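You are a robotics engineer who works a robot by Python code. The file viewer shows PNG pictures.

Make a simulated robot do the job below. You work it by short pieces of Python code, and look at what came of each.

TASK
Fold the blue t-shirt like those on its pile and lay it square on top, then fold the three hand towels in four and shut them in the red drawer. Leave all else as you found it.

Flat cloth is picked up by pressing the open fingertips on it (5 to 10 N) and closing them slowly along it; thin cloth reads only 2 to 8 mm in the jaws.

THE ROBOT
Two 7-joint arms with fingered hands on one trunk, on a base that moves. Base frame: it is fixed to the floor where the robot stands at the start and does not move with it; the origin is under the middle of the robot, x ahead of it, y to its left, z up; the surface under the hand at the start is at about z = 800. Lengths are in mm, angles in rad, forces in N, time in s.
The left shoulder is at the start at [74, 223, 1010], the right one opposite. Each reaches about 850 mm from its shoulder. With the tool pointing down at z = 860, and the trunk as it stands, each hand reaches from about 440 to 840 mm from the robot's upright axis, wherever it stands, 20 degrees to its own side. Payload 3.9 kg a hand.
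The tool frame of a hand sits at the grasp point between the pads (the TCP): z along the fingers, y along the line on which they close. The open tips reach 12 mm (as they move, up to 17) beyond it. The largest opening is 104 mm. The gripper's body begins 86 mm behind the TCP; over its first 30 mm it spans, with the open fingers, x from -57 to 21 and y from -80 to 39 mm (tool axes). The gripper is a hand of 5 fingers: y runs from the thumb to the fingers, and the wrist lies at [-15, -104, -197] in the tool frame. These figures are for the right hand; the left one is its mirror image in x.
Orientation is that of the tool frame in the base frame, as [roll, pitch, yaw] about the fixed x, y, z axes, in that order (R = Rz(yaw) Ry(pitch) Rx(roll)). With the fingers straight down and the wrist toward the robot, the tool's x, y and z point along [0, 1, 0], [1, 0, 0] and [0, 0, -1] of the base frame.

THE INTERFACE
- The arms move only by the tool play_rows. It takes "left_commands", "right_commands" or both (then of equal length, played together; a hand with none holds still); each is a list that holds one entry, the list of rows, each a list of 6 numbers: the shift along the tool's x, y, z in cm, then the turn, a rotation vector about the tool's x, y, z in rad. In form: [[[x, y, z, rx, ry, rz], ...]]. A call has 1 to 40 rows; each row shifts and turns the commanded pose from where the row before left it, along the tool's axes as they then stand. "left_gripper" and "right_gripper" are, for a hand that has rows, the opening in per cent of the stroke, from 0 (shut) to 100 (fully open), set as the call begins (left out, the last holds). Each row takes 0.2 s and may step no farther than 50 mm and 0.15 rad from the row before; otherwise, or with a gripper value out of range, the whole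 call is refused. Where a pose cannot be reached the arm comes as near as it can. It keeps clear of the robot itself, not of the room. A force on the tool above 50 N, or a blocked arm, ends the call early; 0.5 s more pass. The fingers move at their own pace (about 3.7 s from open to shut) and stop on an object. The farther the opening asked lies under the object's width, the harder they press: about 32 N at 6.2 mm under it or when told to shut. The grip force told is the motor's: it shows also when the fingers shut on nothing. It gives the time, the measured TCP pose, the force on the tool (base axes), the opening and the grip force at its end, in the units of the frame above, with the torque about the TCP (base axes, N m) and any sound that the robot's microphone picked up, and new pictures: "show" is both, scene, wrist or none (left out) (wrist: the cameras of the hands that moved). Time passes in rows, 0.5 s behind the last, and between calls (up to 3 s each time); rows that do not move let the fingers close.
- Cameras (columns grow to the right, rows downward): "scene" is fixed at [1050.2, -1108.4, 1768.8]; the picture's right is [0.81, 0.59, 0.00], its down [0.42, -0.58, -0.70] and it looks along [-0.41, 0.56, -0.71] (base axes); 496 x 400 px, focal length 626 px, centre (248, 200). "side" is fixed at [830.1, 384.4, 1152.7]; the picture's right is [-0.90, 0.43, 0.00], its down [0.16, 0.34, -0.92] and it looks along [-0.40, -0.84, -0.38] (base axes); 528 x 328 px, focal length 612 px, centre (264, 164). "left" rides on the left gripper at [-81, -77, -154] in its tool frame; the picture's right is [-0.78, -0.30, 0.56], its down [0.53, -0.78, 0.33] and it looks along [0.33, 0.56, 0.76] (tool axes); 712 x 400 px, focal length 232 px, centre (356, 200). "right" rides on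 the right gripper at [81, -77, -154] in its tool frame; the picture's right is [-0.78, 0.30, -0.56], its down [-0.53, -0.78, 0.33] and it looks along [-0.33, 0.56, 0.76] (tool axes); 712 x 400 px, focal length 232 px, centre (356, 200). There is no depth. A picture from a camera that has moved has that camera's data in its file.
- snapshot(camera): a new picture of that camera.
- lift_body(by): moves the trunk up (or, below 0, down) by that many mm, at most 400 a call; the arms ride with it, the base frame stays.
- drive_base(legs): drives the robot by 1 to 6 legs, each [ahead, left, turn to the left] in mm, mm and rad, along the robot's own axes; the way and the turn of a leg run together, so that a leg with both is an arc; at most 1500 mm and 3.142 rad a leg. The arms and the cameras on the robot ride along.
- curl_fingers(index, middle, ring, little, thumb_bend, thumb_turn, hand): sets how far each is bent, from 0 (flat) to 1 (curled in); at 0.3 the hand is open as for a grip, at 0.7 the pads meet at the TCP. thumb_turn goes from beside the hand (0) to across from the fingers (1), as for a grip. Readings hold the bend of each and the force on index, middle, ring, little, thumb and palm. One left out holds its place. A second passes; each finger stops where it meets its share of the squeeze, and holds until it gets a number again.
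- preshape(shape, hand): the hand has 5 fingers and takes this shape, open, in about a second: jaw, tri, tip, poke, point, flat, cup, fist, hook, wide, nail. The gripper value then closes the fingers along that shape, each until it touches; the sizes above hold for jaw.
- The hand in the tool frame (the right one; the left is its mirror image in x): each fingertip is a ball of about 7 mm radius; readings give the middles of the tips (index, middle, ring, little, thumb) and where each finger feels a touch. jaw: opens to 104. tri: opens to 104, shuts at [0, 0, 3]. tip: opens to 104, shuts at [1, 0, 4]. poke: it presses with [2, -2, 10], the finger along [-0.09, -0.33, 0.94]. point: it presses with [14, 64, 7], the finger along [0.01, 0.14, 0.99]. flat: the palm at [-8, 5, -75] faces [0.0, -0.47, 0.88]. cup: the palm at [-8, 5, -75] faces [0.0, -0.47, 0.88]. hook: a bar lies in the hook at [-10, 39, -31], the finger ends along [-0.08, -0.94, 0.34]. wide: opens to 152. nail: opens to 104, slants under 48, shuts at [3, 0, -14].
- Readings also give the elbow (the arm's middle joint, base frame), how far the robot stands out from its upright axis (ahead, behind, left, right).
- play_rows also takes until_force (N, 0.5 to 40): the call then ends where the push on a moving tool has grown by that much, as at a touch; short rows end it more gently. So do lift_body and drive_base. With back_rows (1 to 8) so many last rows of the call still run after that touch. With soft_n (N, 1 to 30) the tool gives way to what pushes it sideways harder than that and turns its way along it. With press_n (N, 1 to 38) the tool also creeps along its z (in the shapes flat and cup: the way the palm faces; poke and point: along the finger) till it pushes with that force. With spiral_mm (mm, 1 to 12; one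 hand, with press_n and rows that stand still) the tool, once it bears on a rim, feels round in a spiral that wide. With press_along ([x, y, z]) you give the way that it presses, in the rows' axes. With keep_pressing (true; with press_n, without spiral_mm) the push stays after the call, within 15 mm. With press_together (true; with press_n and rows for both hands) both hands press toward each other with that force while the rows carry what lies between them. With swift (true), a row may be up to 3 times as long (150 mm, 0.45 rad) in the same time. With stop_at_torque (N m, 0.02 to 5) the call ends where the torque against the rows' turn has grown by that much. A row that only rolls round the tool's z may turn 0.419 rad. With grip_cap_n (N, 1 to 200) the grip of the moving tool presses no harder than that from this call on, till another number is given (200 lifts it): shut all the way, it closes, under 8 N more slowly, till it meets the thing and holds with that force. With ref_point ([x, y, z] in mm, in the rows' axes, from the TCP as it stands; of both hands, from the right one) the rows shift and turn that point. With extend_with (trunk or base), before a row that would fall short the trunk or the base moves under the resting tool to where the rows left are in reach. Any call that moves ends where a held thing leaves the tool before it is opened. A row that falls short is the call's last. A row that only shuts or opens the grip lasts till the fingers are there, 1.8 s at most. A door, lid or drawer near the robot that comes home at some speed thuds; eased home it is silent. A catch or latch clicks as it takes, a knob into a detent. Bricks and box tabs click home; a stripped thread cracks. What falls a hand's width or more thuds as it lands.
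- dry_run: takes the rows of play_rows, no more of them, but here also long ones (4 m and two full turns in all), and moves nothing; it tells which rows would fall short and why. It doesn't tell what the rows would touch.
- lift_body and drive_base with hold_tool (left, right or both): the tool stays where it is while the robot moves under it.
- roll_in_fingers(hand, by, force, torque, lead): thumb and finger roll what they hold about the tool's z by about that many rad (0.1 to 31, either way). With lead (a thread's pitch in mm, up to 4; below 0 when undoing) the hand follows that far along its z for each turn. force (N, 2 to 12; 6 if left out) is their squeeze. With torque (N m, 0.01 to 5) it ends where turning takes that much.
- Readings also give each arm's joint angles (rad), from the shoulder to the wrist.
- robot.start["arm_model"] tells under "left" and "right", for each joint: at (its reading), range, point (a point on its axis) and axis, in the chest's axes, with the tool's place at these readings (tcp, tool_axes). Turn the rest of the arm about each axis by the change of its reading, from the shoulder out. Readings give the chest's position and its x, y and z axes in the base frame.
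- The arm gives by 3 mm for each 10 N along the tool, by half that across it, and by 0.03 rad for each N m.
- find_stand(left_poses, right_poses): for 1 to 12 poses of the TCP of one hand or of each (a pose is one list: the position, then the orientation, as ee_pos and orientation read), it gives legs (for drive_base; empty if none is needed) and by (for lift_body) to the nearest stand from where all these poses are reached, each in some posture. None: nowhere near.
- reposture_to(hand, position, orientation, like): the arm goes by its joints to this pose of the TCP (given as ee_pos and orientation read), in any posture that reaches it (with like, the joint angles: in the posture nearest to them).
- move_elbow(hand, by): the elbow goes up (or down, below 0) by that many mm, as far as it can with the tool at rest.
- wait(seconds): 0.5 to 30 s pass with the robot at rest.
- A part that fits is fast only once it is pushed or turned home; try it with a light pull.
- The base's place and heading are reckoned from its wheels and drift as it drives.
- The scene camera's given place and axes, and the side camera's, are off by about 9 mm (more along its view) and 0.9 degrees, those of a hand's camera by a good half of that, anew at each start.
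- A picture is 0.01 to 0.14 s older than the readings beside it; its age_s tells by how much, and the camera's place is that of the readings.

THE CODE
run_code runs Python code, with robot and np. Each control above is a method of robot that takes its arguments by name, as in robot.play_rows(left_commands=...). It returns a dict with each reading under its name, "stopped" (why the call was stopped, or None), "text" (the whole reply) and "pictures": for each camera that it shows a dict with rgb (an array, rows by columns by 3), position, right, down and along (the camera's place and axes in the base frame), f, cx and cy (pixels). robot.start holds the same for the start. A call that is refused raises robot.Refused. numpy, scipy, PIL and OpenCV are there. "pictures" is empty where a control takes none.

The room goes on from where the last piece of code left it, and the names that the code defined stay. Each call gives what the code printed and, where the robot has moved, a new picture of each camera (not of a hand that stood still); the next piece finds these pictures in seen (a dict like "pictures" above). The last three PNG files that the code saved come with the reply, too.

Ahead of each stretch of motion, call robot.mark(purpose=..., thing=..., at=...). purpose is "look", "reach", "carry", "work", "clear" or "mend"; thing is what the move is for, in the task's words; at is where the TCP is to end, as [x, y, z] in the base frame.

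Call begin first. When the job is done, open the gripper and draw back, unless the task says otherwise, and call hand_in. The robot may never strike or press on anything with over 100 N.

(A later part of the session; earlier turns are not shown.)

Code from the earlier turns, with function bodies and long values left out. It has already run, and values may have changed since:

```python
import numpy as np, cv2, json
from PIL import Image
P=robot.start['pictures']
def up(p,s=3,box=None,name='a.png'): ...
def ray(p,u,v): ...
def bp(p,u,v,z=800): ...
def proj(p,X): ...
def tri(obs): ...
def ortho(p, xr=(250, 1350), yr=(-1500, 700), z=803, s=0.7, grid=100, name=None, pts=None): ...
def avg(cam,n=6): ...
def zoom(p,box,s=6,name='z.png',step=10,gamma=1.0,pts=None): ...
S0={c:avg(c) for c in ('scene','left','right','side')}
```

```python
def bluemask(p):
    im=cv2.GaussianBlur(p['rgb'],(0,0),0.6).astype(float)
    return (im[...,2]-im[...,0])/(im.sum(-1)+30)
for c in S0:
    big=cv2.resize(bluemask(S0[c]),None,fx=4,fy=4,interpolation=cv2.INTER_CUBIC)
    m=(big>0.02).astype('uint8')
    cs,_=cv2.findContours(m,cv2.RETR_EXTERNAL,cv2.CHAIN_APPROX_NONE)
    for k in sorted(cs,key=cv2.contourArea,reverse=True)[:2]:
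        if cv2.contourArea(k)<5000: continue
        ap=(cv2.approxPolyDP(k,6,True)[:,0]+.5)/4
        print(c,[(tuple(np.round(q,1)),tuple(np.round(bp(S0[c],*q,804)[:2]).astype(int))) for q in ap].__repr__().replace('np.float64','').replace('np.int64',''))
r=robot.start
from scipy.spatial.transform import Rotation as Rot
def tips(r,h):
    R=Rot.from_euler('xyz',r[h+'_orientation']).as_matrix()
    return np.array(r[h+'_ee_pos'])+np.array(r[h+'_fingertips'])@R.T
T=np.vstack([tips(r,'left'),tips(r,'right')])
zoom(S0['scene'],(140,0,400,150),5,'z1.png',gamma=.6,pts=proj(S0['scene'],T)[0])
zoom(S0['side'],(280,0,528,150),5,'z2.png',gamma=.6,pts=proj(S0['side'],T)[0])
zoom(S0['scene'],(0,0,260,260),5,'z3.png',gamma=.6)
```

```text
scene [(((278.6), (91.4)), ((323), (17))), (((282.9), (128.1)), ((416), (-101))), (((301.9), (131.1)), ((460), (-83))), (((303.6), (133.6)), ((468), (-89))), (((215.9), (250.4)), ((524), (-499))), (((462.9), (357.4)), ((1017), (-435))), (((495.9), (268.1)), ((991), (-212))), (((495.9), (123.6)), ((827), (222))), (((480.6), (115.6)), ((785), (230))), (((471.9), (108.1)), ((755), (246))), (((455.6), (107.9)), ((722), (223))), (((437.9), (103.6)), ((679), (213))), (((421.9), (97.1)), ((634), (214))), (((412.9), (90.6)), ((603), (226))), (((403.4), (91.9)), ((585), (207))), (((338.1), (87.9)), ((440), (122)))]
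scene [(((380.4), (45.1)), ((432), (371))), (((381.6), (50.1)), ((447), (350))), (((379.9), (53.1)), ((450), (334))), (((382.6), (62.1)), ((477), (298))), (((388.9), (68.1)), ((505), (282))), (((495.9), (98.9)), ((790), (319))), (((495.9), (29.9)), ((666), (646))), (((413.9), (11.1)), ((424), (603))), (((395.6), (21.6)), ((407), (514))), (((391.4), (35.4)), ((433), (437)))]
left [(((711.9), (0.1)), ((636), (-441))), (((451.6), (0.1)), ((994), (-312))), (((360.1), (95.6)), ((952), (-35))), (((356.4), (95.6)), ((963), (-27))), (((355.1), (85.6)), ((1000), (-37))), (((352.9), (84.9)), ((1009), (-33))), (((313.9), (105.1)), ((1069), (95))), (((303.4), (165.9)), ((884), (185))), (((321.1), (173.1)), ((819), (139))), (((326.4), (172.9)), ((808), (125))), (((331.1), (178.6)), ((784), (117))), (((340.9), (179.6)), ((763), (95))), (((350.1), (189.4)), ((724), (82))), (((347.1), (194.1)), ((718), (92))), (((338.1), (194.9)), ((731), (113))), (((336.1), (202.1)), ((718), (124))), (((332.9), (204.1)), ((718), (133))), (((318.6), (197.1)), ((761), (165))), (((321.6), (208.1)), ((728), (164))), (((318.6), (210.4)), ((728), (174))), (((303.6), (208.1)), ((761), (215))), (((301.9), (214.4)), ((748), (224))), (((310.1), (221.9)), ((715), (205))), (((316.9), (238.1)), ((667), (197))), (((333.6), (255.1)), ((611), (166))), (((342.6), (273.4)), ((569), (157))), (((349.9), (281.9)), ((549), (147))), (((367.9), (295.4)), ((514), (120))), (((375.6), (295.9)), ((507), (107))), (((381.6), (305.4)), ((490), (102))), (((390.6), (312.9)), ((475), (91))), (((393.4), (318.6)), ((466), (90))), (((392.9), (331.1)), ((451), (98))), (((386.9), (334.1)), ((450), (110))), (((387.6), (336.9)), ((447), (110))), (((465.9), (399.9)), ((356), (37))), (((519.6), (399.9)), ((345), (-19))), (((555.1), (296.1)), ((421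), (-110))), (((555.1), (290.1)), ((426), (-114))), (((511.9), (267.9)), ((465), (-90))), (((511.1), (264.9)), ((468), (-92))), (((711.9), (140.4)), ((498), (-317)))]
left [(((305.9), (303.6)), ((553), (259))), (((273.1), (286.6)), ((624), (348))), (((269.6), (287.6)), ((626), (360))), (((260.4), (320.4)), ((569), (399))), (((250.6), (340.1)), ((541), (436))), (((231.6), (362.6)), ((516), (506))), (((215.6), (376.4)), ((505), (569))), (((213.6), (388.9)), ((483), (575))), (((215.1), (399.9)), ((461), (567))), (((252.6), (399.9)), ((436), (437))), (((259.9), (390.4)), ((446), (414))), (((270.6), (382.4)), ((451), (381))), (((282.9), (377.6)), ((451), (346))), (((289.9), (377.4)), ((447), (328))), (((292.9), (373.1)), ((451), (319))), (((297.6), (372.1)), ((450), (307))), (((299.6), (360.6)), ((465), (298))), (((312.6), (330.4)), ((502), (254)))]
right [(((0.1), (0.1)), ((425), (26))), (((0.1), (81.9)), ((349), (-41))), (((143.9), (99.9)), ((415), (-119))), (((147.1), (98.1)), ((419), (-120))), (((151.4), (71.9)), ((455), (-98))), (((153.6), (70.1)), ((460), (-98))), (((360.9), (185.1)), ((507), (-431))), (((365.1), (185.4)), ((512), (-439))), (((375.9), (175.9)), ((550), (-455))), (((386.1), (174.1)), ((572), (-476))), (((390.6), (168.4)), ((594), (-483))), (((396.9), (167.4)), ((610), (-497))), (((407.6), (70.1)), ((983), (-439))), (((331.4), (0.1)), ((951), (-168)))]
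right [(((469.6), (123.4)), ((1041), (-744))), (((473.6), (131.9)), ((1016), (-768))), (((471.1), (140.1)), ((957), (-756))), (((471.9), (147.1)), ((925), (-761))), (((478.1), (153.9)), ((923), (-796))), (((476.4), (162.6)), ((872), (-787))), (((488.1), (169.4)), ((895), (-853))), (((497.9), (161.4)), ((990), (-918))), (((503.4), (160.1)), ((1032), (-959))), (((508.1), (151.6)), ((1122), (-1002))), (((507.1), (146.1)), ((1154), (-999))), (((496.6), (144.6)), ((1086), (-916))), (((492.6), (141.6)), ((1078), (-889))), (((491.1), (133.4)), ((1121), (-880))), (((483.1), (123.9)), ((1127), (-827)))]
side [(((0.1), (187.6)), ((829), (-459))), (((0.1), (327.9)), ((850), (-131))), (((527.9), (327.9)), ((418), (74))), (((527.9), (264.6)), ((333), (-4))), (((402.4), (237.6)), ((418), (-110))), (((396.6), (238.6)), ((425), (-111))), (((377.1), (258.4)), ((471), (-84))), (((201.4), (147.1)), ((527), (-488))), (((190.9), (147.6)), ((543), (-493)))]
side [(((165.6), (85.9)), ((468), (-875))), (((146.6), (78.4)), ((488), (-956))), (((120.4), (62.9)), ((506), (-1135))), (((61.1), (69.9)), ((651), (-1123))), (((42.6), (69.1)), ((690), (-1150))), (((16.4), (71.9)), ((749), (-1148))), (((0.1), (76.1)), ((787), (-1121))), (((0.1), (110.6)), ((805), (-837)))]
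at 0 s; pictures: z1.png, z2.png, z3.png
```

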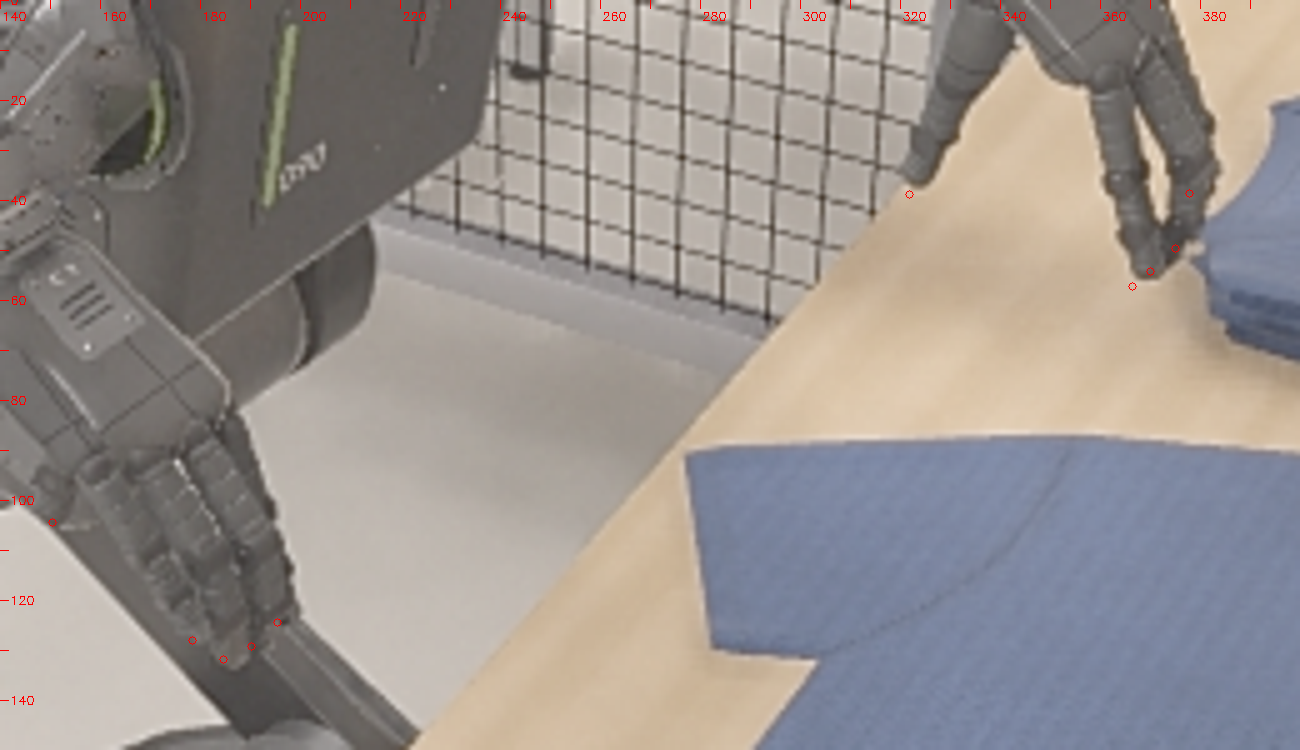

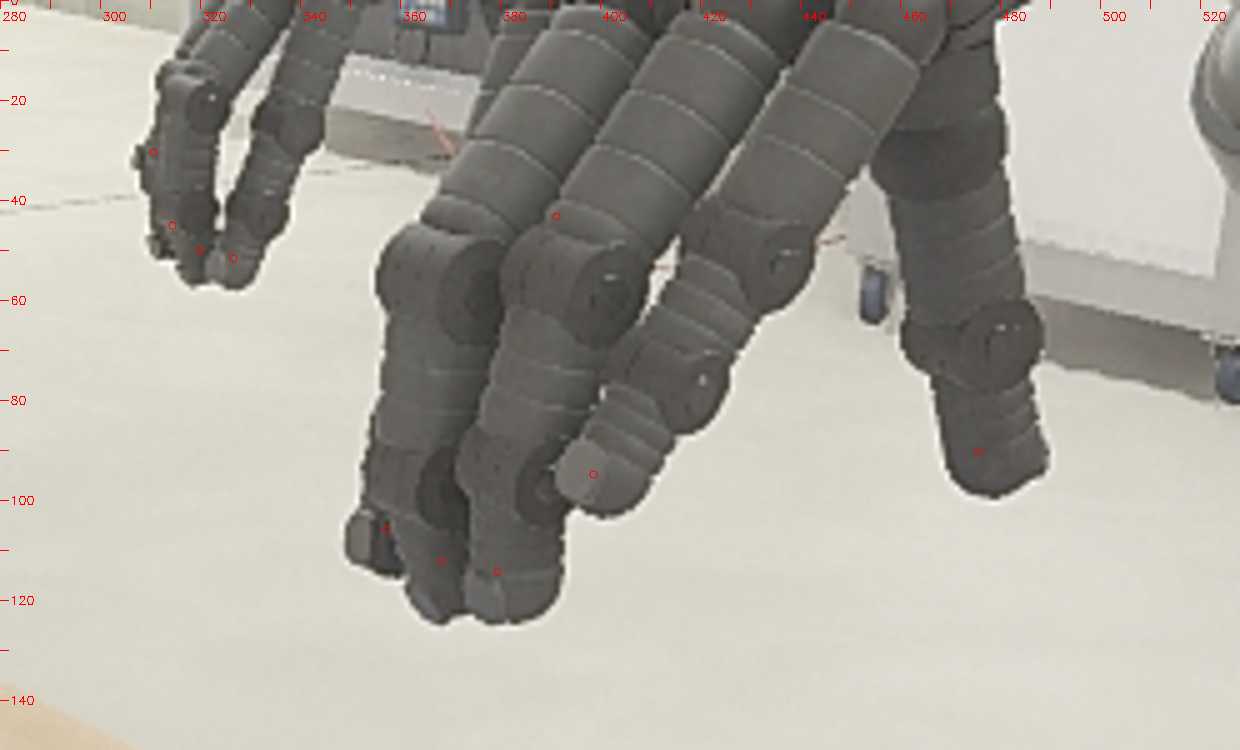

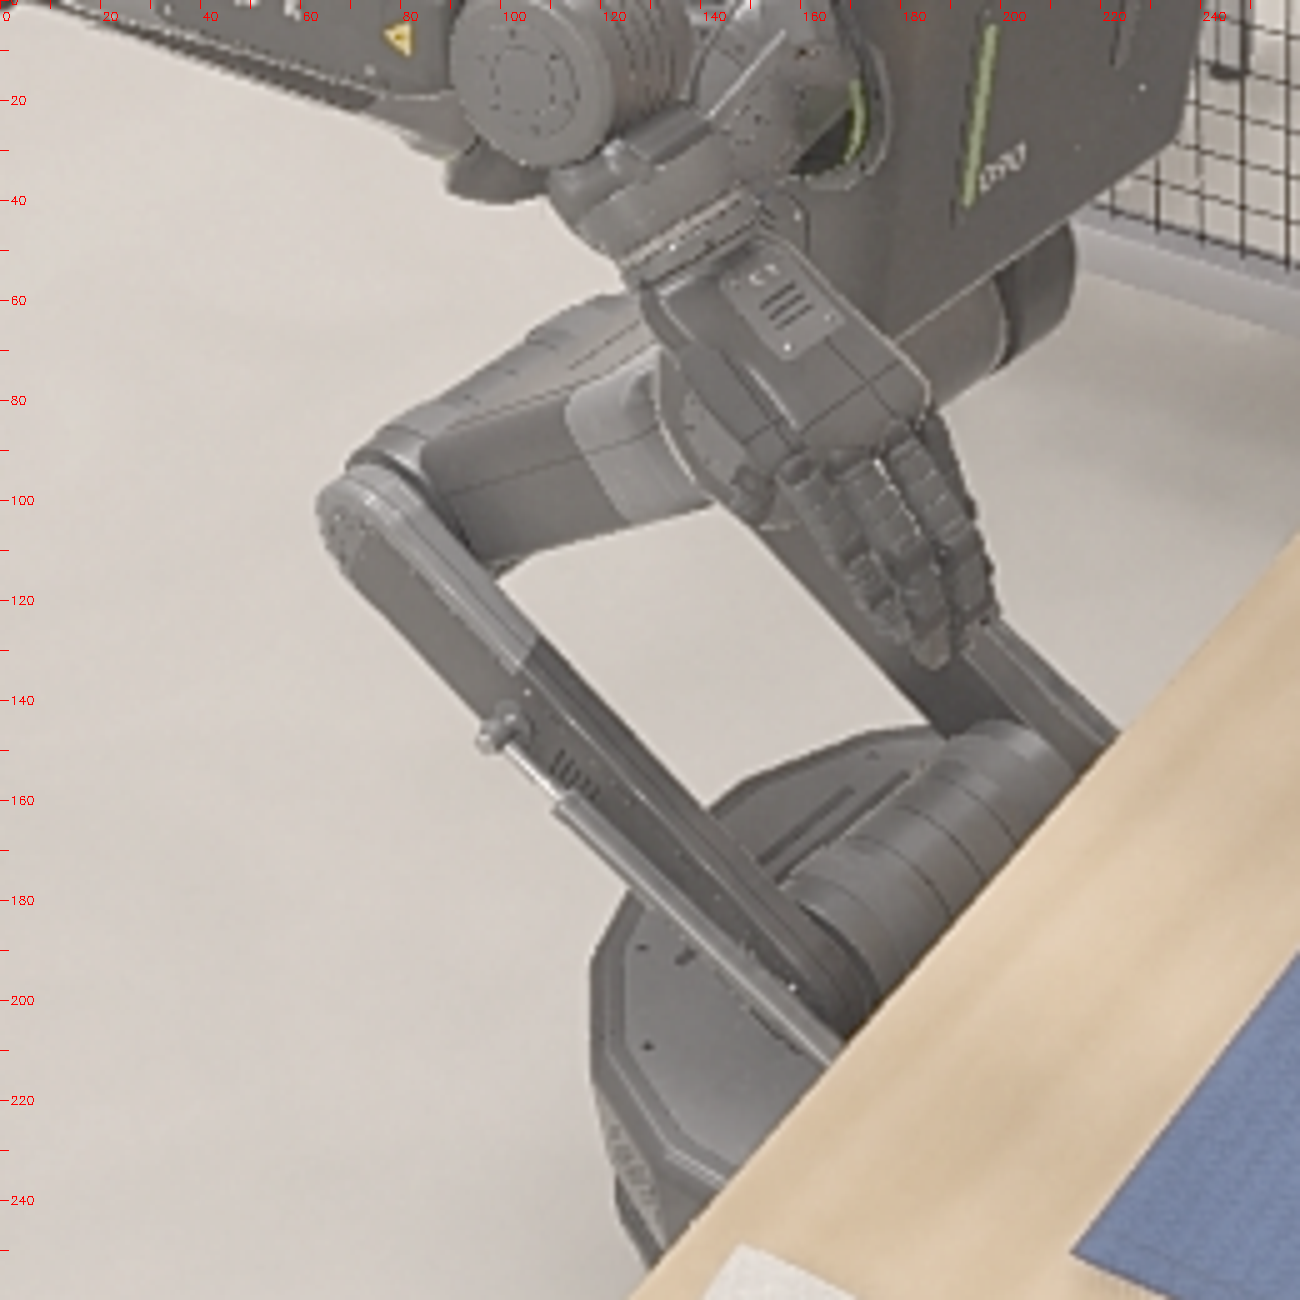

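```python
from scipy.optimize import least_squares
def corr(p,c):
    # c: rotvec (camera axes) + shift (camera axes)
    M=np.stack([p['right'],p['down'],p['along']],1)
    M2=M@Rot.from_rotvec(c[:3]).as_matrix()
    q=dict(p);q['right'],q['down'],q['along']=M2[:,0],M2[:,1],M2[:,2]
    q['position']=np.array(p['position'])+M@c[3:6];return q
cams=['scene','side','left','right']
F={'A':{'scene':(277.5,90.6)},
'B':{'scene':(282.4,129.5),'left':(556.2,290.5),'right':(148,99.8),'side':(398,236.5)},
'C':{'scene':(303.5,132),'left':(511,266),'right':(152.3,70.5),'side':(378.3,257.8)},
'D':{'scene':(214.5,250.5),'side':(200,146)},
'E':{'scene':(463.5,358.8),'right':(408.5,69.3)},
'F':{'scene':(472.3,107),'left':(301.5,214.5)},
'G':{'scene':(334,338.3),'right':(421.8,125.5),'side':(7.5,167.3)},
'H':{'scene':(148.3,248.7),'side':(244,124.3)},
'I':{'scene':(41.3,378),'side':(168,86.3)},
'J':{'scene':(412.9,89.3)},
'K':{'left':(313.5,104.5)},'L':{'left':(355,83.5)},'M':{'left':(357.5,96.5)}}
K=[('scene',4,(323.3,35.0)),('scene',0,(369,53.5)),('scene',7,(186,130.5)),('scene',5,(197,122.5)),
('side',4,(478,89)),('side',3,(400.5,95)),('side',2,(382,115)),('side',5,(327,52))]
names=list(F)
x0=np.r_[np.zeros(24),805,np.concatenate([bp(S0[list(F[n])[0]],*list(F[n].values())[0],805)[:2] for n in names])]
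def res(x):
    C={c:corr(S0[c],x[6*i:6*i+6]) for i,c in enumerate(cams)};o=[]
    for i,c in enumerate(cams):
        k=1 if i<2 else .55
        o+=list(x[6*i:6*i+3]/(0.010*k))+list(x[6*i+3:6*i+6]/(6*k))
    o.append((x[24]-805)/6)
    for j,n in enumerate(names):
        X=np.r_[x[25+2*j:27+2*j],x[24]]
        for c,uv in F[n].items(): o+=list((proj(C[c],X)[0]-uv)/0.8)
    for c,i,uv in K: o+=list((proj(C[c],T[i])[0]-uv)/1.3)
    return np.array(o)
s=least_squares(res,x0,x_scale=np.r_[np.tile([.01]*3+[5]*3,4),np.ones(len(x0)-24)*5])
print(s.cost,s.x[24]);CC={c:s.x[6*i:6*i+6] for i,c in enumerate(cams)}
for c in cams: print(c,np.round(np.degrees(CC[c][:3]),2),np.round(CC[c][3:],1))
PT={n:s.x[25+2*j:27+2*j] for j,n in enumerate(names)}
for n in names: print(n,PT[n].round())
print(np.round(s.fun[25:],1))
C0={c:corr(S0[c],CC[c]) for c in cams}
# table edge
e=[bp(C0['scene'],*q,800) for q in [(0,400.5),(130,258),(224,147),(280,84),(321,37)]];print(np.round(e))
print('pile neck',tri([(C0['scene'],380.3,45.5),(C0['left'],290.7,378.5)]))
print('pile corner low',tri([(C0['scene'],386,68),(C0['left'],313.3,330.5)]))
print('pile neckline',tri([(C0['scene'],422,37),(C0['left'],259,338)]))
```

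```text
16.91568475423766 801.9649941934655
scene [-0.2  -0.18  0.27] [0.2 0.7 6.7]
side [0.23 0.05 0.04] [-1.9  1.9  1. ]
left [-0.01 -0.07  0.06] [-0.7  0.1 -6. ]
right [0.19 0.   0.3 ] [ 0.2 -1.1 -2.4]
A [322.   7.]
B [ 422. -117.]
C [465. -92.]
D [ 523. -507.]
E [1015. -444.]
F [754. 232.]
G [ 815. -540.]
H [ 412. -580.]
I [ 457. -895.]
J [602. 216.]
K [1083.   98.]
L [1016.  -40.]
M [964. -29.]
[ 0.   0.   0.5  0.7  0.7  0.4 -0.7  0.4 -1.2  2.1  0.1 -0.8 -0.5 -0.3
  0.7 -0.7  0.9 -1.7  0.5  0.7  0.6 -0.4 -0.3 -0.1  0.7 -0.9 -0.5  0.4
 -0.8 -0.3 -0.5  0.  -0.6  1.  -0.5  1.1  0.4  0.3  0.3 -0.8  0.1 -0.
  0.  -0.6  0.  -0.  -0.  -0.  -0.   0.  -0.   0.   0.2  0.  -0.5 -0.2
 -0.  -0.9 -0.3 -0.6 -0.4  1.   0.4 -0.4 -0.3 -0.7  0.2  0.7]
[[ 432. -961.  800.]
 [ 397. -618.  800.]
 [ 344. -246.  800.]
 [ 309.   37.  800.]
 [ 276.  295.  800.]]
pile neck (array([443.09236805, 328.98494291, 811.88100481]), [array([-1.1,  1.3]), array([-2.5, -0.2])])
pile corner low (array([500.5627308 , 260.77225209, 801.39791689]), [array([-0.2,  0.3]), array([-0.5, -0.1])])
pile neckline (array([530.83620437, 394.42480761, 831.06449877]), [array([-2. ,  3.3]), array([-5.2,  0.4])])
at 0 s; pictures: none, as the robot has not moved
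```

```python
TH=np.radians(7.2)
ev=np.array([np.cos(TH),np.sin(TH),0]);eu=np.array([-np.sin(TH),np.cos(TH),0]);ez=np.array([0,0,1.])
RT=np.stack([ev,eu,ez],1)   # table axes (v ahead, u left) -> base
def W(v,u,z=0): return RT@np.array([v,u,z],float)
def TB(X): 
    X=np.asarray(X,float)
    if X.shape[-1]==2: X=np.concatenate([X,np.zeros(X.shape[:-1]+(1,))],-1)
    return X@RT
def tcam(p):
    q=dict(p)
    for k in ('position','right','down','along'): q[k]=TB(p[k])
    return q
for n in names: print(n,TB(PT[n])[:2].round())
print(TB(np.array(e)).round())
ims=[ortho(tcam(C0['scene']),(400,950),(150,650),z,1.2,50) for z in (803,835)]
Image.fromarray(np.hstack(ims)).save('o1.png')
ims=[ortho(tcam(C0['left']),(400,950),(150,650),z,1.2,50) for z in (803,835)]
Image.fromarray(np.hstack(ims)).save('o2.png')
def Rtool(yaw=0,tilt=0,roll=0):
    # fingers down; yaw: heading of tool y (thumb->fingers) from the table's v axis; tilt: about tool y; roll: about tool x
    R0=np.array([[0,1,0],[1,0,0],[0,0,-1.]])
    return Rot.from_euler('z',TH+np.radians(yaw)).as_matrix()@R0@Rot.from_euler('y',np.radians(tilt)).as_matrix()@Rot.from_euler('x',np.radians(roll)).as_matrix()
def pose6(X,R): return [float(a) for a in list(X)+list(Rot.from_matrix(R).as_euler('xyz'))]
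for v in (800,880,950,1000,1060):
    try: 
        q=robot.find_stand(left_poses=[pose6(W(v,0,812),Rtool())],right_poses=[pose6(W(min(v,935),-540,812),Rtool())]);print(v,q['text'])
    except Exception as ex: print(v,ex)
```

```text
A [320. -33.]
B [ 404. -169.]
C [ 450. -149.]
D [ 455. -568.]
E [ 952. -568.]
F [777. 136.]
G [ 741. -638.]
H [ 336. -627.]
I [ 341. -945.]
J [624. 138.]
K [1087.  -38.]
L [1003. -167.]
M [ 953. -149.]
[[  308. -1008.   800.]
 [  316.  -663.   800.]
 [  310.  -288.   800.]
 [  312.    -2.   800.]
 [  311.   259.   800.]]
800 legs: [[225.0, -75.0, 0.0]]
by: 0.0
880 legs: [[375.0, -225.0, 0.0]]
by: 200.0
950 legs: [[375.0, -225.0, 0.0]]
by: 200.0
1000 legs: [[375.0, -225.0, 0.0]]
by: 200.0
1060 legs: None
by: None
at 0 s; pictures: scene, side, o1.png, o2.png
```

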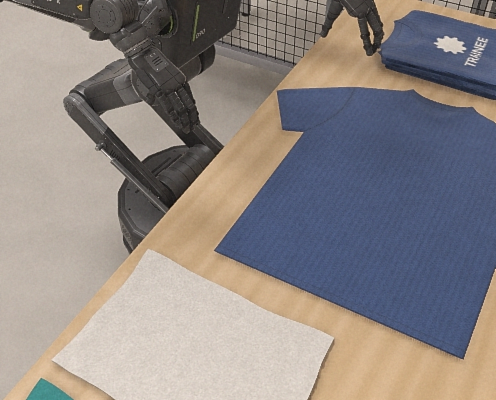

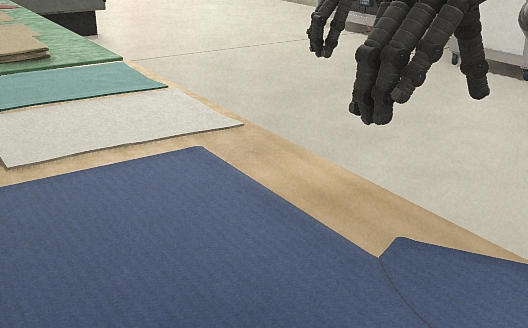

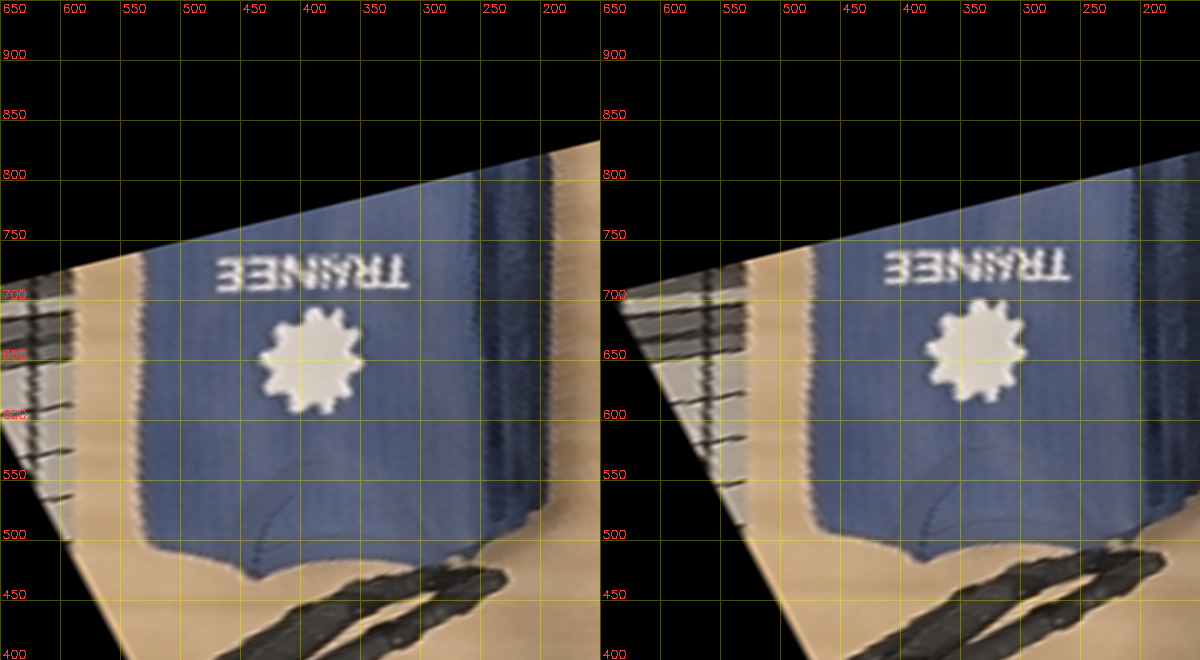

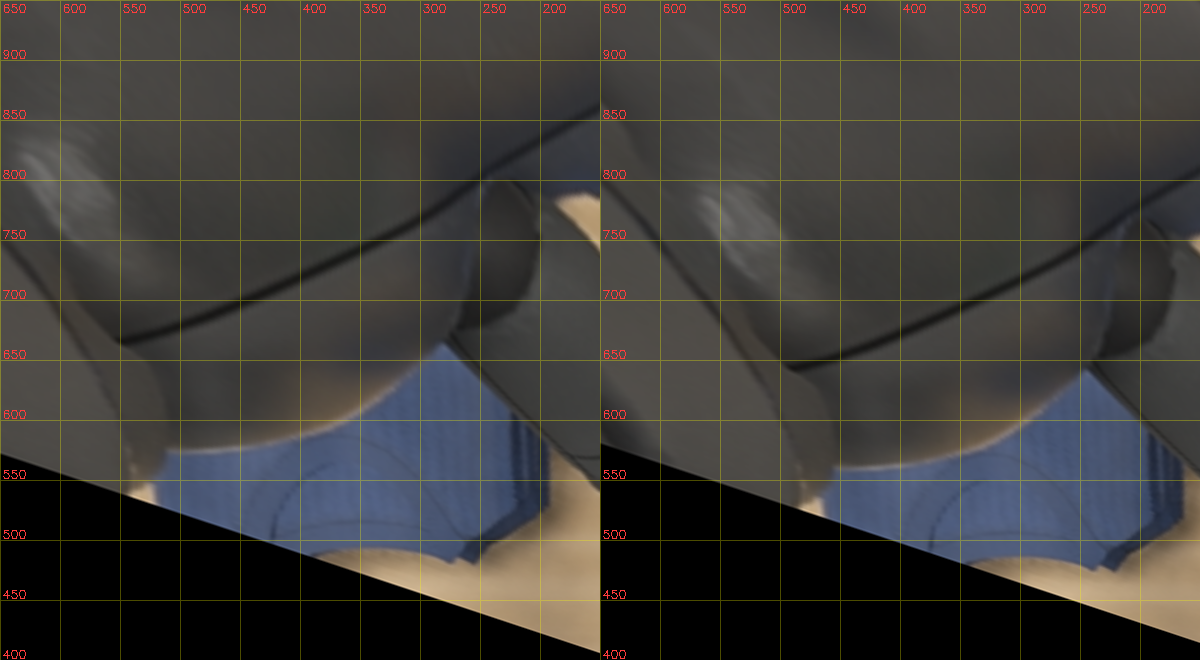

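```python
def fs(l=None,r=None):
    kw={}
    if l: kw['left_poses']=l
    if r: kw['right_poses']=r
    q=robot.find_stand(**kw);return q.get('legs'),q.get('by')
for v,u in [(700,0),(800,0),(850,0),(900,0),(950,0),(1000,0),(1030,0),(1060,0),(1100,0),(1200,0),(700,-1500),(1000,-700),(1000,-1000)]:
    print(v,u,fs(l=[pose6(W(v,u,812),Rtool())]),fs(r=[pose6(W(v,u,812),Rtool())]))
AM=robot.start['arm_model']
def fk(h,q,full=False):
    m=AM[h];R=np.eye(3);t=np.zeros(3);pts=[];ax=[]
    for i in range(7):
        p=np.array(m['point'][i]);a=np.array(m['axis'][i]);a=a/np.linalg.norm(a)
        pts.append(R@p+t);ax.append(R@a)
        Ri=Rot.from_rotvec(a*(q[i]-m['at'][i])).as_matrix()
        t=t+R@(p-Ri@p);R=R@Ri
    X=R@np.array(m['tcp'])+t;Rt=R@np.array(m['tool_axes']).T
    return (X,Rt,np.array(pts),np.array(ax)) if full else (X,Rt)
ch=np.array(r['chest position']);Rc=np.array(r['chest axes']).T
for h in ('left','right'):
    X,Rt,pts,ax=fk(h,r[h+'_joint angles'],True);print(ch+Rc@X,(Rc@Rt).round(2),(pts@Rc.T+ch).round())
# chest front, from the scene picture
for uv in [(200,30),(236,25),(178,67),(213,55),(68,103),(165,200)]:
    o=C0['scene']['position'];d=ray(C0['scene'],*uv)
    print(uv,[ (o+d*(y-o[1])/d[1]).round() for y in (-130,-100,0,100,130)])
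```

```text
700 0 ([], -100.0) ([[150.0, 0.0, 0.0]], 0.0)
800 0 ([[150.0, 0.0, 0.0]], 0.0) ([[150.0, 150.0, 0.0]], 0.0)
850 0 ([[225.0, 0.0, 0.0]], 0.0) ([[225.0, 150.0, 0.0]], 0.0)
900 0 ([[225.0, 0.0, 0.0]], 0.0) ([[225.0, 75.0, 0.0], [0.0, 0.0, 0.262]], 0.0)
950 0 ([[225.0, 0.0, 0.0], [0.0, 0.0, -0.262]], 0.0) ([[225.0, 150.0, 0.0], [0.0, 0.0, 0.262]], 0.0)
1000 0 ([[150.0, 75.0, 0.0], [0.0, 0.0, -1.047]], 0.0) ([[150.0, 150.0, 0.0], [0.0, 0.0, 1.047]], 0.0)
1030 0 ([[150.0, 75.0, 0.0], [0.0, 0.0, -1.047]], 0.0) ([[150.0, 150.0, 0.0], [0.0, 0.0, 1.047]], 0.0)
1060 0 ([[150.0, 75.0, 0.0], [0.0, 0.0, -1.047]], 0.0) ([[150.0, 150.0, 0.0], [0.0, 0.0, 1.047]], 0.0)
1100 0 (None, None) (None, None)
1200 0 (None, None) (None, None)
700 -1500 ([[150.0, -1125.0, 0.0], [0.0, 0.0, -1.047]], -100.0) ([[300.0, -900.0, 0.0]], 0.0)
1000 -700 ([[300.0, -750.0, 0.0], [0.0, 0.0, -0.524]], 0.0) ([[300.0, -450.0, 0.0], [0.0, 0.0, 0.262]], 0.0)
1000 -1000 ([[300.0, -825.0, 0.0], [0.0, 0.0, -0.524]], 0.0) ([[300.0, -675.0, 0.0], [0.0, 0.0, 0.524]], 0.0)
[5.03235380e+02 3.24646272e-01 1.01484044e+03] [[ 0.  1.  0.]
 [ 1. -0. -0.]
 [-0.  0. -1.]] [[  74.  154. 1010.]
 [  74.  223. 1010.]
 [ 159.  254. 1047.]
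 [ 362.  308. 1140.]
 [ 386.  217. 1169.]
 [ 398.   16. 1212.]
 [ 432.   16. 1168.]]
[ 314.86797448 -370.7576465   971.84419894] [[ 0.  1. -0.]
 [ 1. -0.  0.]
 [ 0. -0. -1.]] [[  74. -153. 1010.]
 [  74. -223. 1010.]
 [  21. -290. 1060.]
 [ -85. -452. 1184.]
 [  13. -440. 1188.]
 [ 211. -386. 1169.]
 [ 244. -386. 1125.]]
(200, 30) [array([ 192., -130.,  998.]), array([ 166., -100.,  975.]), array([ 78.,   0., 896.]), array([-10., 100., 818.]), array([-36., 130., 794.])]
(236, 25) [array([ 297., -130., 1047.]), array([ 274., -100., 1025.]), array([197.,   0., 951.]), array([120., 100., 878.]), array([ 97., 130., 856.])]
(178, 67) [array([ 110., -130.,  865.]), array([  81., -100.,  838.]), array([-15.,   0., 745.]), array([-111.,  100.,  653.]), array([-140.,  130.,  626.])]
(213, 55) [array([ 227., -130.,  944.]), array([ 202., -100.,  919.]), array([118.,   0., 835.]), array([ 33., 100., 751.]), array([  8., 130., 726.])]
(68, 103) [array([-397., -130.,  529.]), array([-441., -100.,  491.]), array([-589.,    0.,  365.]), array([-737.,  100.,  238.]), array([-782.,  130.,  200.])]
(165, 200) [array([  -8., -130.,  313.]), array([ -40., -100.,  268.]), array([-148.,    0.,  120.]), array([-257.,  100.,  -29.]), array([-289.,  130.,  -74.])]
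at 0 s; pictures: scene, side
```

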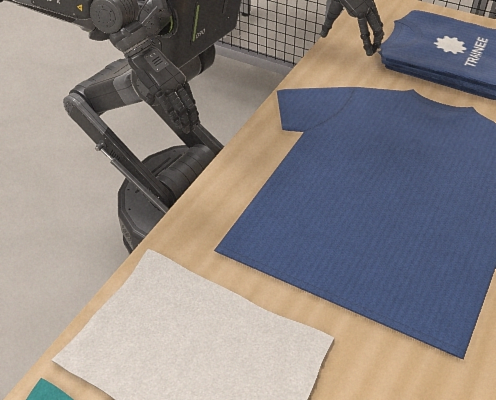

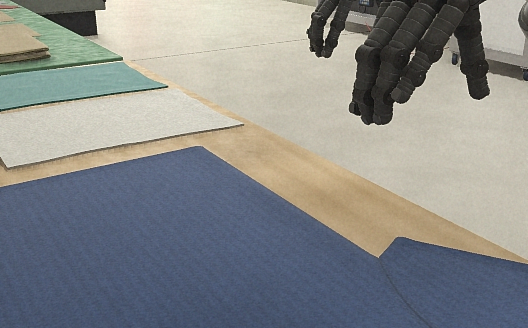

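```python
from scipy.spatial.transform import Slerp
def rodr(a,t):
    K=np.array([[0,-a[2],a[1]],[a[2],0,-a[0]],[-a[1],a[0],0]]);return np.eye(3)+np.sin(t)*K+(1-np.cos(t))*K@K
AMn={h:dict(p=np.array(AM[h]['point']),a=np.array(AM[h]['axis'])/np.linalg.norm(AM[h]['axis'],axis=1)[:,None],at=np.array(AM[h]['at']),rg=np.array(AM[h]['range']),tcp=np.array(AM[h]['tcp']),Rt=np.array(AM[h]['tool_axes']).T) for h in ('left','right')}
def fk(h,q):
    m=AMn[h];R=np.eye(3);t=np.zeros(3);pts=[];ax=[]
    for i in range(7):
        p=m['p'][i];a=m['a'][i];pts.append(R@p+t);ax.append(R@a)
        Ri=rodr(a,q[i]-m['at'][i]);t=t+R@(p-Ri@p);R=R@Ri
    return R@m['tcp']+t,R@m['Rt'],np.array(pts),np.array(ax)
def ik(h,X,R,q0,it=80):
    q=np.array(q0,float);rg=AMn[h]['rg']
    for _ in range(it):
        x,Rr,pts,ax=fk(h,q)
        e=np.r_[(X-x)/300,Rot.from_matrix(R@Rr.T).as_rotvec()]
        if np.linalg.norm(e)<1e-3: break
        J=np.vstack([np.cross(ax,x-pts).T/300,ax.T])
        for k in range(2):
            dq=J.T@np.linalg.solve(J@J.T+1e-3*np.eye(6),e)
            bad=((q<=rg[:,0]+.031)&(dq<0))|((q>=rg[:,1]-.031)&(dq>0))
            if not bad.any(): break
            J[:,bad]=0
        dq*=min(1,.3/np.abs(dq).max());q=np.clip(q+dq,rg[:,0]+.03,rg[:,1]-.03)
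    return q,np.linalg.norm(e[:3])*300,np.linalg.norm(e[3:]),pts
def chest_at(v,u,hd=0,dz=0,dx=0,pitch=12.94):
    Rz=Rot.from_euler('z',TH+np.radians(hd)).as_matrix()
    return W(v,u,0)+Rz@np.array([36.4+dx,0,1018+dz]),Rz@Rot.from_euler('y',np.radians(pitch)).as_matrix()
def test(h,poses,cs,q0=None,show=True):
    c,Rc=cs;q=AMn[h]['at'] if q0 is None else q0;o=[]
    for X,R in poses:
        q,ep,er,pts=ik(h,Rc.T@(X-c),Rc.T@R,q);o.append((round(ep),round(er,2),q.round(2).tolist(),TB(c+Rc@pts[3]).round().tolist()))
    if show:
        for a in o: print('  ',h,a)
    return o
for v0,u0,dz in [(20,-330,0),(50,-400,100),(80,-400,200)]:
    print(v0,u0,dz);cs=chest_at(v0,u0,0,dz)
    test('left',[(W(v,-75,z),Rtool()) for v,z in [(450,950),(360,812),(565,1000),(770,830)]],cs)
    test('right',[(W(v,-545,z),Rtool()) for v,z in [(470,900),(470,812),(565,900),(660,830)]],cs)
print(fs([pose6(W(v,-75,z),Rtool()) for v,z in [(360,812),(565,1000),(770,830)]],[pose6(W(v,-545,z),Rtool()) for v,z in [(470,812),(565,900),(660,830)]]))
print(fs([pose6(W(v,-75,z),Rtool()) for v,z in [(1030,812),(840,1000),(640,830)]],[pose6(W(v,-545,z),Rtool()) for v,z in [(935,812),(840,900),(740,830)]]))
```

```text
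20 -330 0
   left (0, np.float64(0.0), [2.09, 1.23, -1.33, 2.32, 1.42, -1.58, 1.07], [216.0, 196.0, 1050.0])
   left (50, np.float64(0.12), [0.97, 1.34, -0.63, 2.48, 1.13, -1.48, 1.02], [165.0, 211.0, 958.0])
   left (0, np.float64(0.0), [1.63, 0.78, -0.68, 1.84, 1.08, -1.92, 0.72], [336.0, 116.0, 984.0])
   left (0, np.float64(0.0), [1.52, 0.46, -0.86, 0.99, 0.8, -1.29, 0.35], [388.0, 25.0, 940.0])
   right (0, np.float64(0.0), [-0.04, 2.54, 0.33, 2.34, 1.44, -0.63, 1.45], [185.0, -733.0, 1269.0])
   right (0, np.float64(0.0), [-0.34, 2.5, 0.34, 2.38, 0.9, -0.7, 1.88], [254.0, -741.0, 1225.0])
   right (0, np.float64(0.0), [-0.32, 2.54, 0.49, 1.99, 1.55, -0.67, 1.22], [252.0, -730.0, 1236.0])
   right (0, np.float64(0.0), [-0.77, 2.54, 0.74, 1.63, 1.42, -0.71, 1.12], [334.0, -727.0, 1150.0])
50 -400 100
   left (0, np.float64(0.0), [1.89, 1.61, -1.49, 2.45, 1.2, -1.26, 0.9], [133.0, 153.0, 1111.0])
   left (31, np.float64(0.06), [0.81, 1.8, -1.25, 2.48, 0.45, -0.67, 1.3], [98.0, 148.0, 1160.0])
   left (0, np.float64(0.0), [1.24, 1.11, -0.57, 2.03, 1.11, -1.63, 0.66], [267.0, 112.0, 1041.0])
   left (0, np.float64(0.0), [1.27, 0.61, -0.78, 1.09, 0.8, -1.13, 0.28], [372.0, 0.0, 984.0])
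   right (0, np.float64(0.0), [-0.61, 2.54, 0.71, 2.46, 0.93, -1.04, 2.01], [340.0, -797.0, 1284.0])
   right (0, np.float64(0.0), [-0.98, 2.54, 0.72, 2.39, 0.6, -1.16, 2.11], [388.0, -797.0, 1196.0])
   right (0, np.float64(0.0), [-0.73, 2.54, 0.78, 2.13, 1.04, -0.93, 1.71], [360.0, -796.0, 1258.0])
   right (7, np.float64(0.01), [-1.12, 2.54, 1.0, 1.74, 0.96, -0.89, 1.46], [399.0, -794.0, 1162.0])
80 -400 200
   left (8, np.float64(0.02), [1.46, 1.67, -1.54, 2.48, 0.8, -0.97, 1.06], [143.0, 153.0, 1213.0])
   left (0, np.float64(0.0), [1.19, 1.61, -2.06, 2.45, -0.22, -0.85, 1.7], [152.0, 153.0, 1199.0])
   left (0, np.float64(0.0), [1.66, 1.38, -1.46, 2.18, 1.04, -1.13, 0.91], [235.0, 143.0, 1200.0])
   left (0, np.float64(0.0), [1.46, 0.75, -1.58, 1.12, 1.07, -0.68, 0.63], [394.0, 33.0, 1125.0])
   right (0, np.float64(0.0), [-1.05, 2.54, 0.72, 2.47, 0.51, -1.26, 2.18], [424.0, -797.0, 1276.0])
   right (34, np.float64(0.06), [-1.12, 2.54, 0.52, 2.34, 0.27, -1.07, 2.29], [426.0, -800.0, 1254.0])
   right (0, np.float64(0.0), [-1.03, 2.54, 0.77, 2.16, 0.67, -1.02, 1.95], [423.0, -797.0, 1283.0])
   right (43, np.float64(0.06), [-1.12, 2.54, 0.73, 1.83, 0.65, -0.71, 1.82], [428.0, -797.0, 1257.0])
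([[225.0, -375.0, 0.0]], 200.0)
([[375.0, -225.0, 0.0]], 200.0)
at 0 s; pictures: scene, side
```

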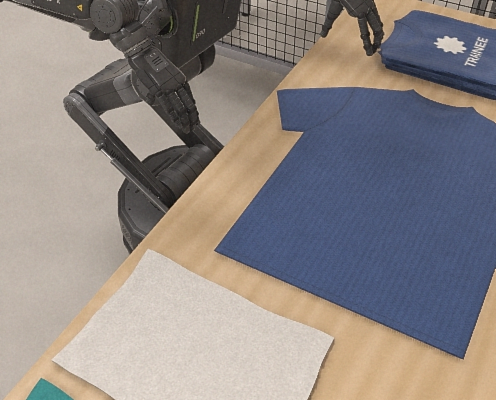

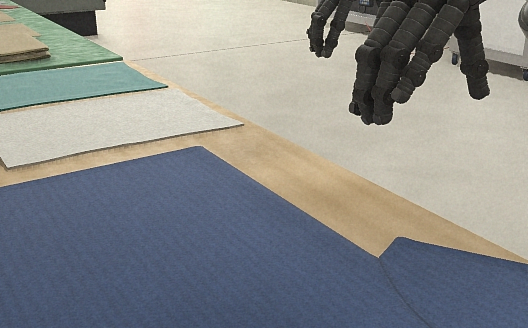

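```python
robot.mark(purpose="reach",thing="blue t-shirt",at=W(365,-85,812).round().tolist())
r=robot.lift_body(by=200)
print(r['text'])
def C(p,c): return tcam(corr(p,CC[c]))
def snap(c,n=3): return C(avg(c,n),c)
a=snap('left');b=snap('right')
ortho(a,(200,1200),(-900,700),803,.8,name='o1.png');ortho(b,(200,1200),(-1500,100),803,.8,name='o2.png')
```

```text
time_s: 2.9
left_ee_pos: [503.4, -1.3, 1212.2]
left_orientation: [3.14, 0.002, 1.571]
left_force: [0.1, -0.1, 0.3]
left_moment: [0.02, 0.04, 0.0]
left_gripper_width: 103.7
left_finger_force: 0.0
left_shape: jaw
left_bend: [0.3, 0.3, 0.3, 0.3, 0.3, 0.97]
left_finger forces: [0.0, 0.0, 0.0, 0.0, 0.1, 0.0]
left_fingertips: [[-5.5, 58.1, 2.9], [10.6, 58.6, 3.5], [28.0, 60.8, -0.2], [43.3, 56.5, -18.6], [0.4, -59.1, 2.4]]
left_joint angles: [1.66, 0.206, -1.073, 1.571, 0.984, -1.878, 1.131]
left_elbow: [336.0, 273.0, 1260.0]
right_ee_pos: [315.8, -373.2, 1170.2]
right_orientation: [-3.14, 0.004, 1.569]
right_force: [0.0, -0.1, 0.1]
right_moment: [0.01, 0.01, 0.01]
right_gripper_width: 103.7
right_finger_force: 0.1
right_shape: jaw
right_bend: [0.3, 0.3, 0.3, 0.3, 0.3, 0.97]
right_finger forces: [0.0, 0.0, 0.0, 0.0, 0.0, 0.0]
right_fingertips: [[6.2, 58.1, 3.2], [-11.2, 58.9, 4.1], [-27.8, 58.9, -0.2], [-42.9, 57.4, -19.1], [0.2, -59.2, 2.4]]
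right_joint angles: [0.705, 2.011, -0.33, 2.307, 1.737, -1.086, 0.609]
right_elbow: [-58.0, -522.0, 1341.0]
trunk travel left (down, up): [-340.0, 52.0]
robot x, y, heading: [-0.9, -0.2, -0.002]
stands out: [580.0, 340.0, 340.0, 600.0]
chest position: [-26.2, -2.3, 1225.6]
chest axes: [[0.9999, 0.0, -0.0114], [0.0, 1.0, 0.0019], [0.0114, -0.0019, 0.9999]]
at 3 s; pictures: scene, right, left, side, o1.png, o2.png
```

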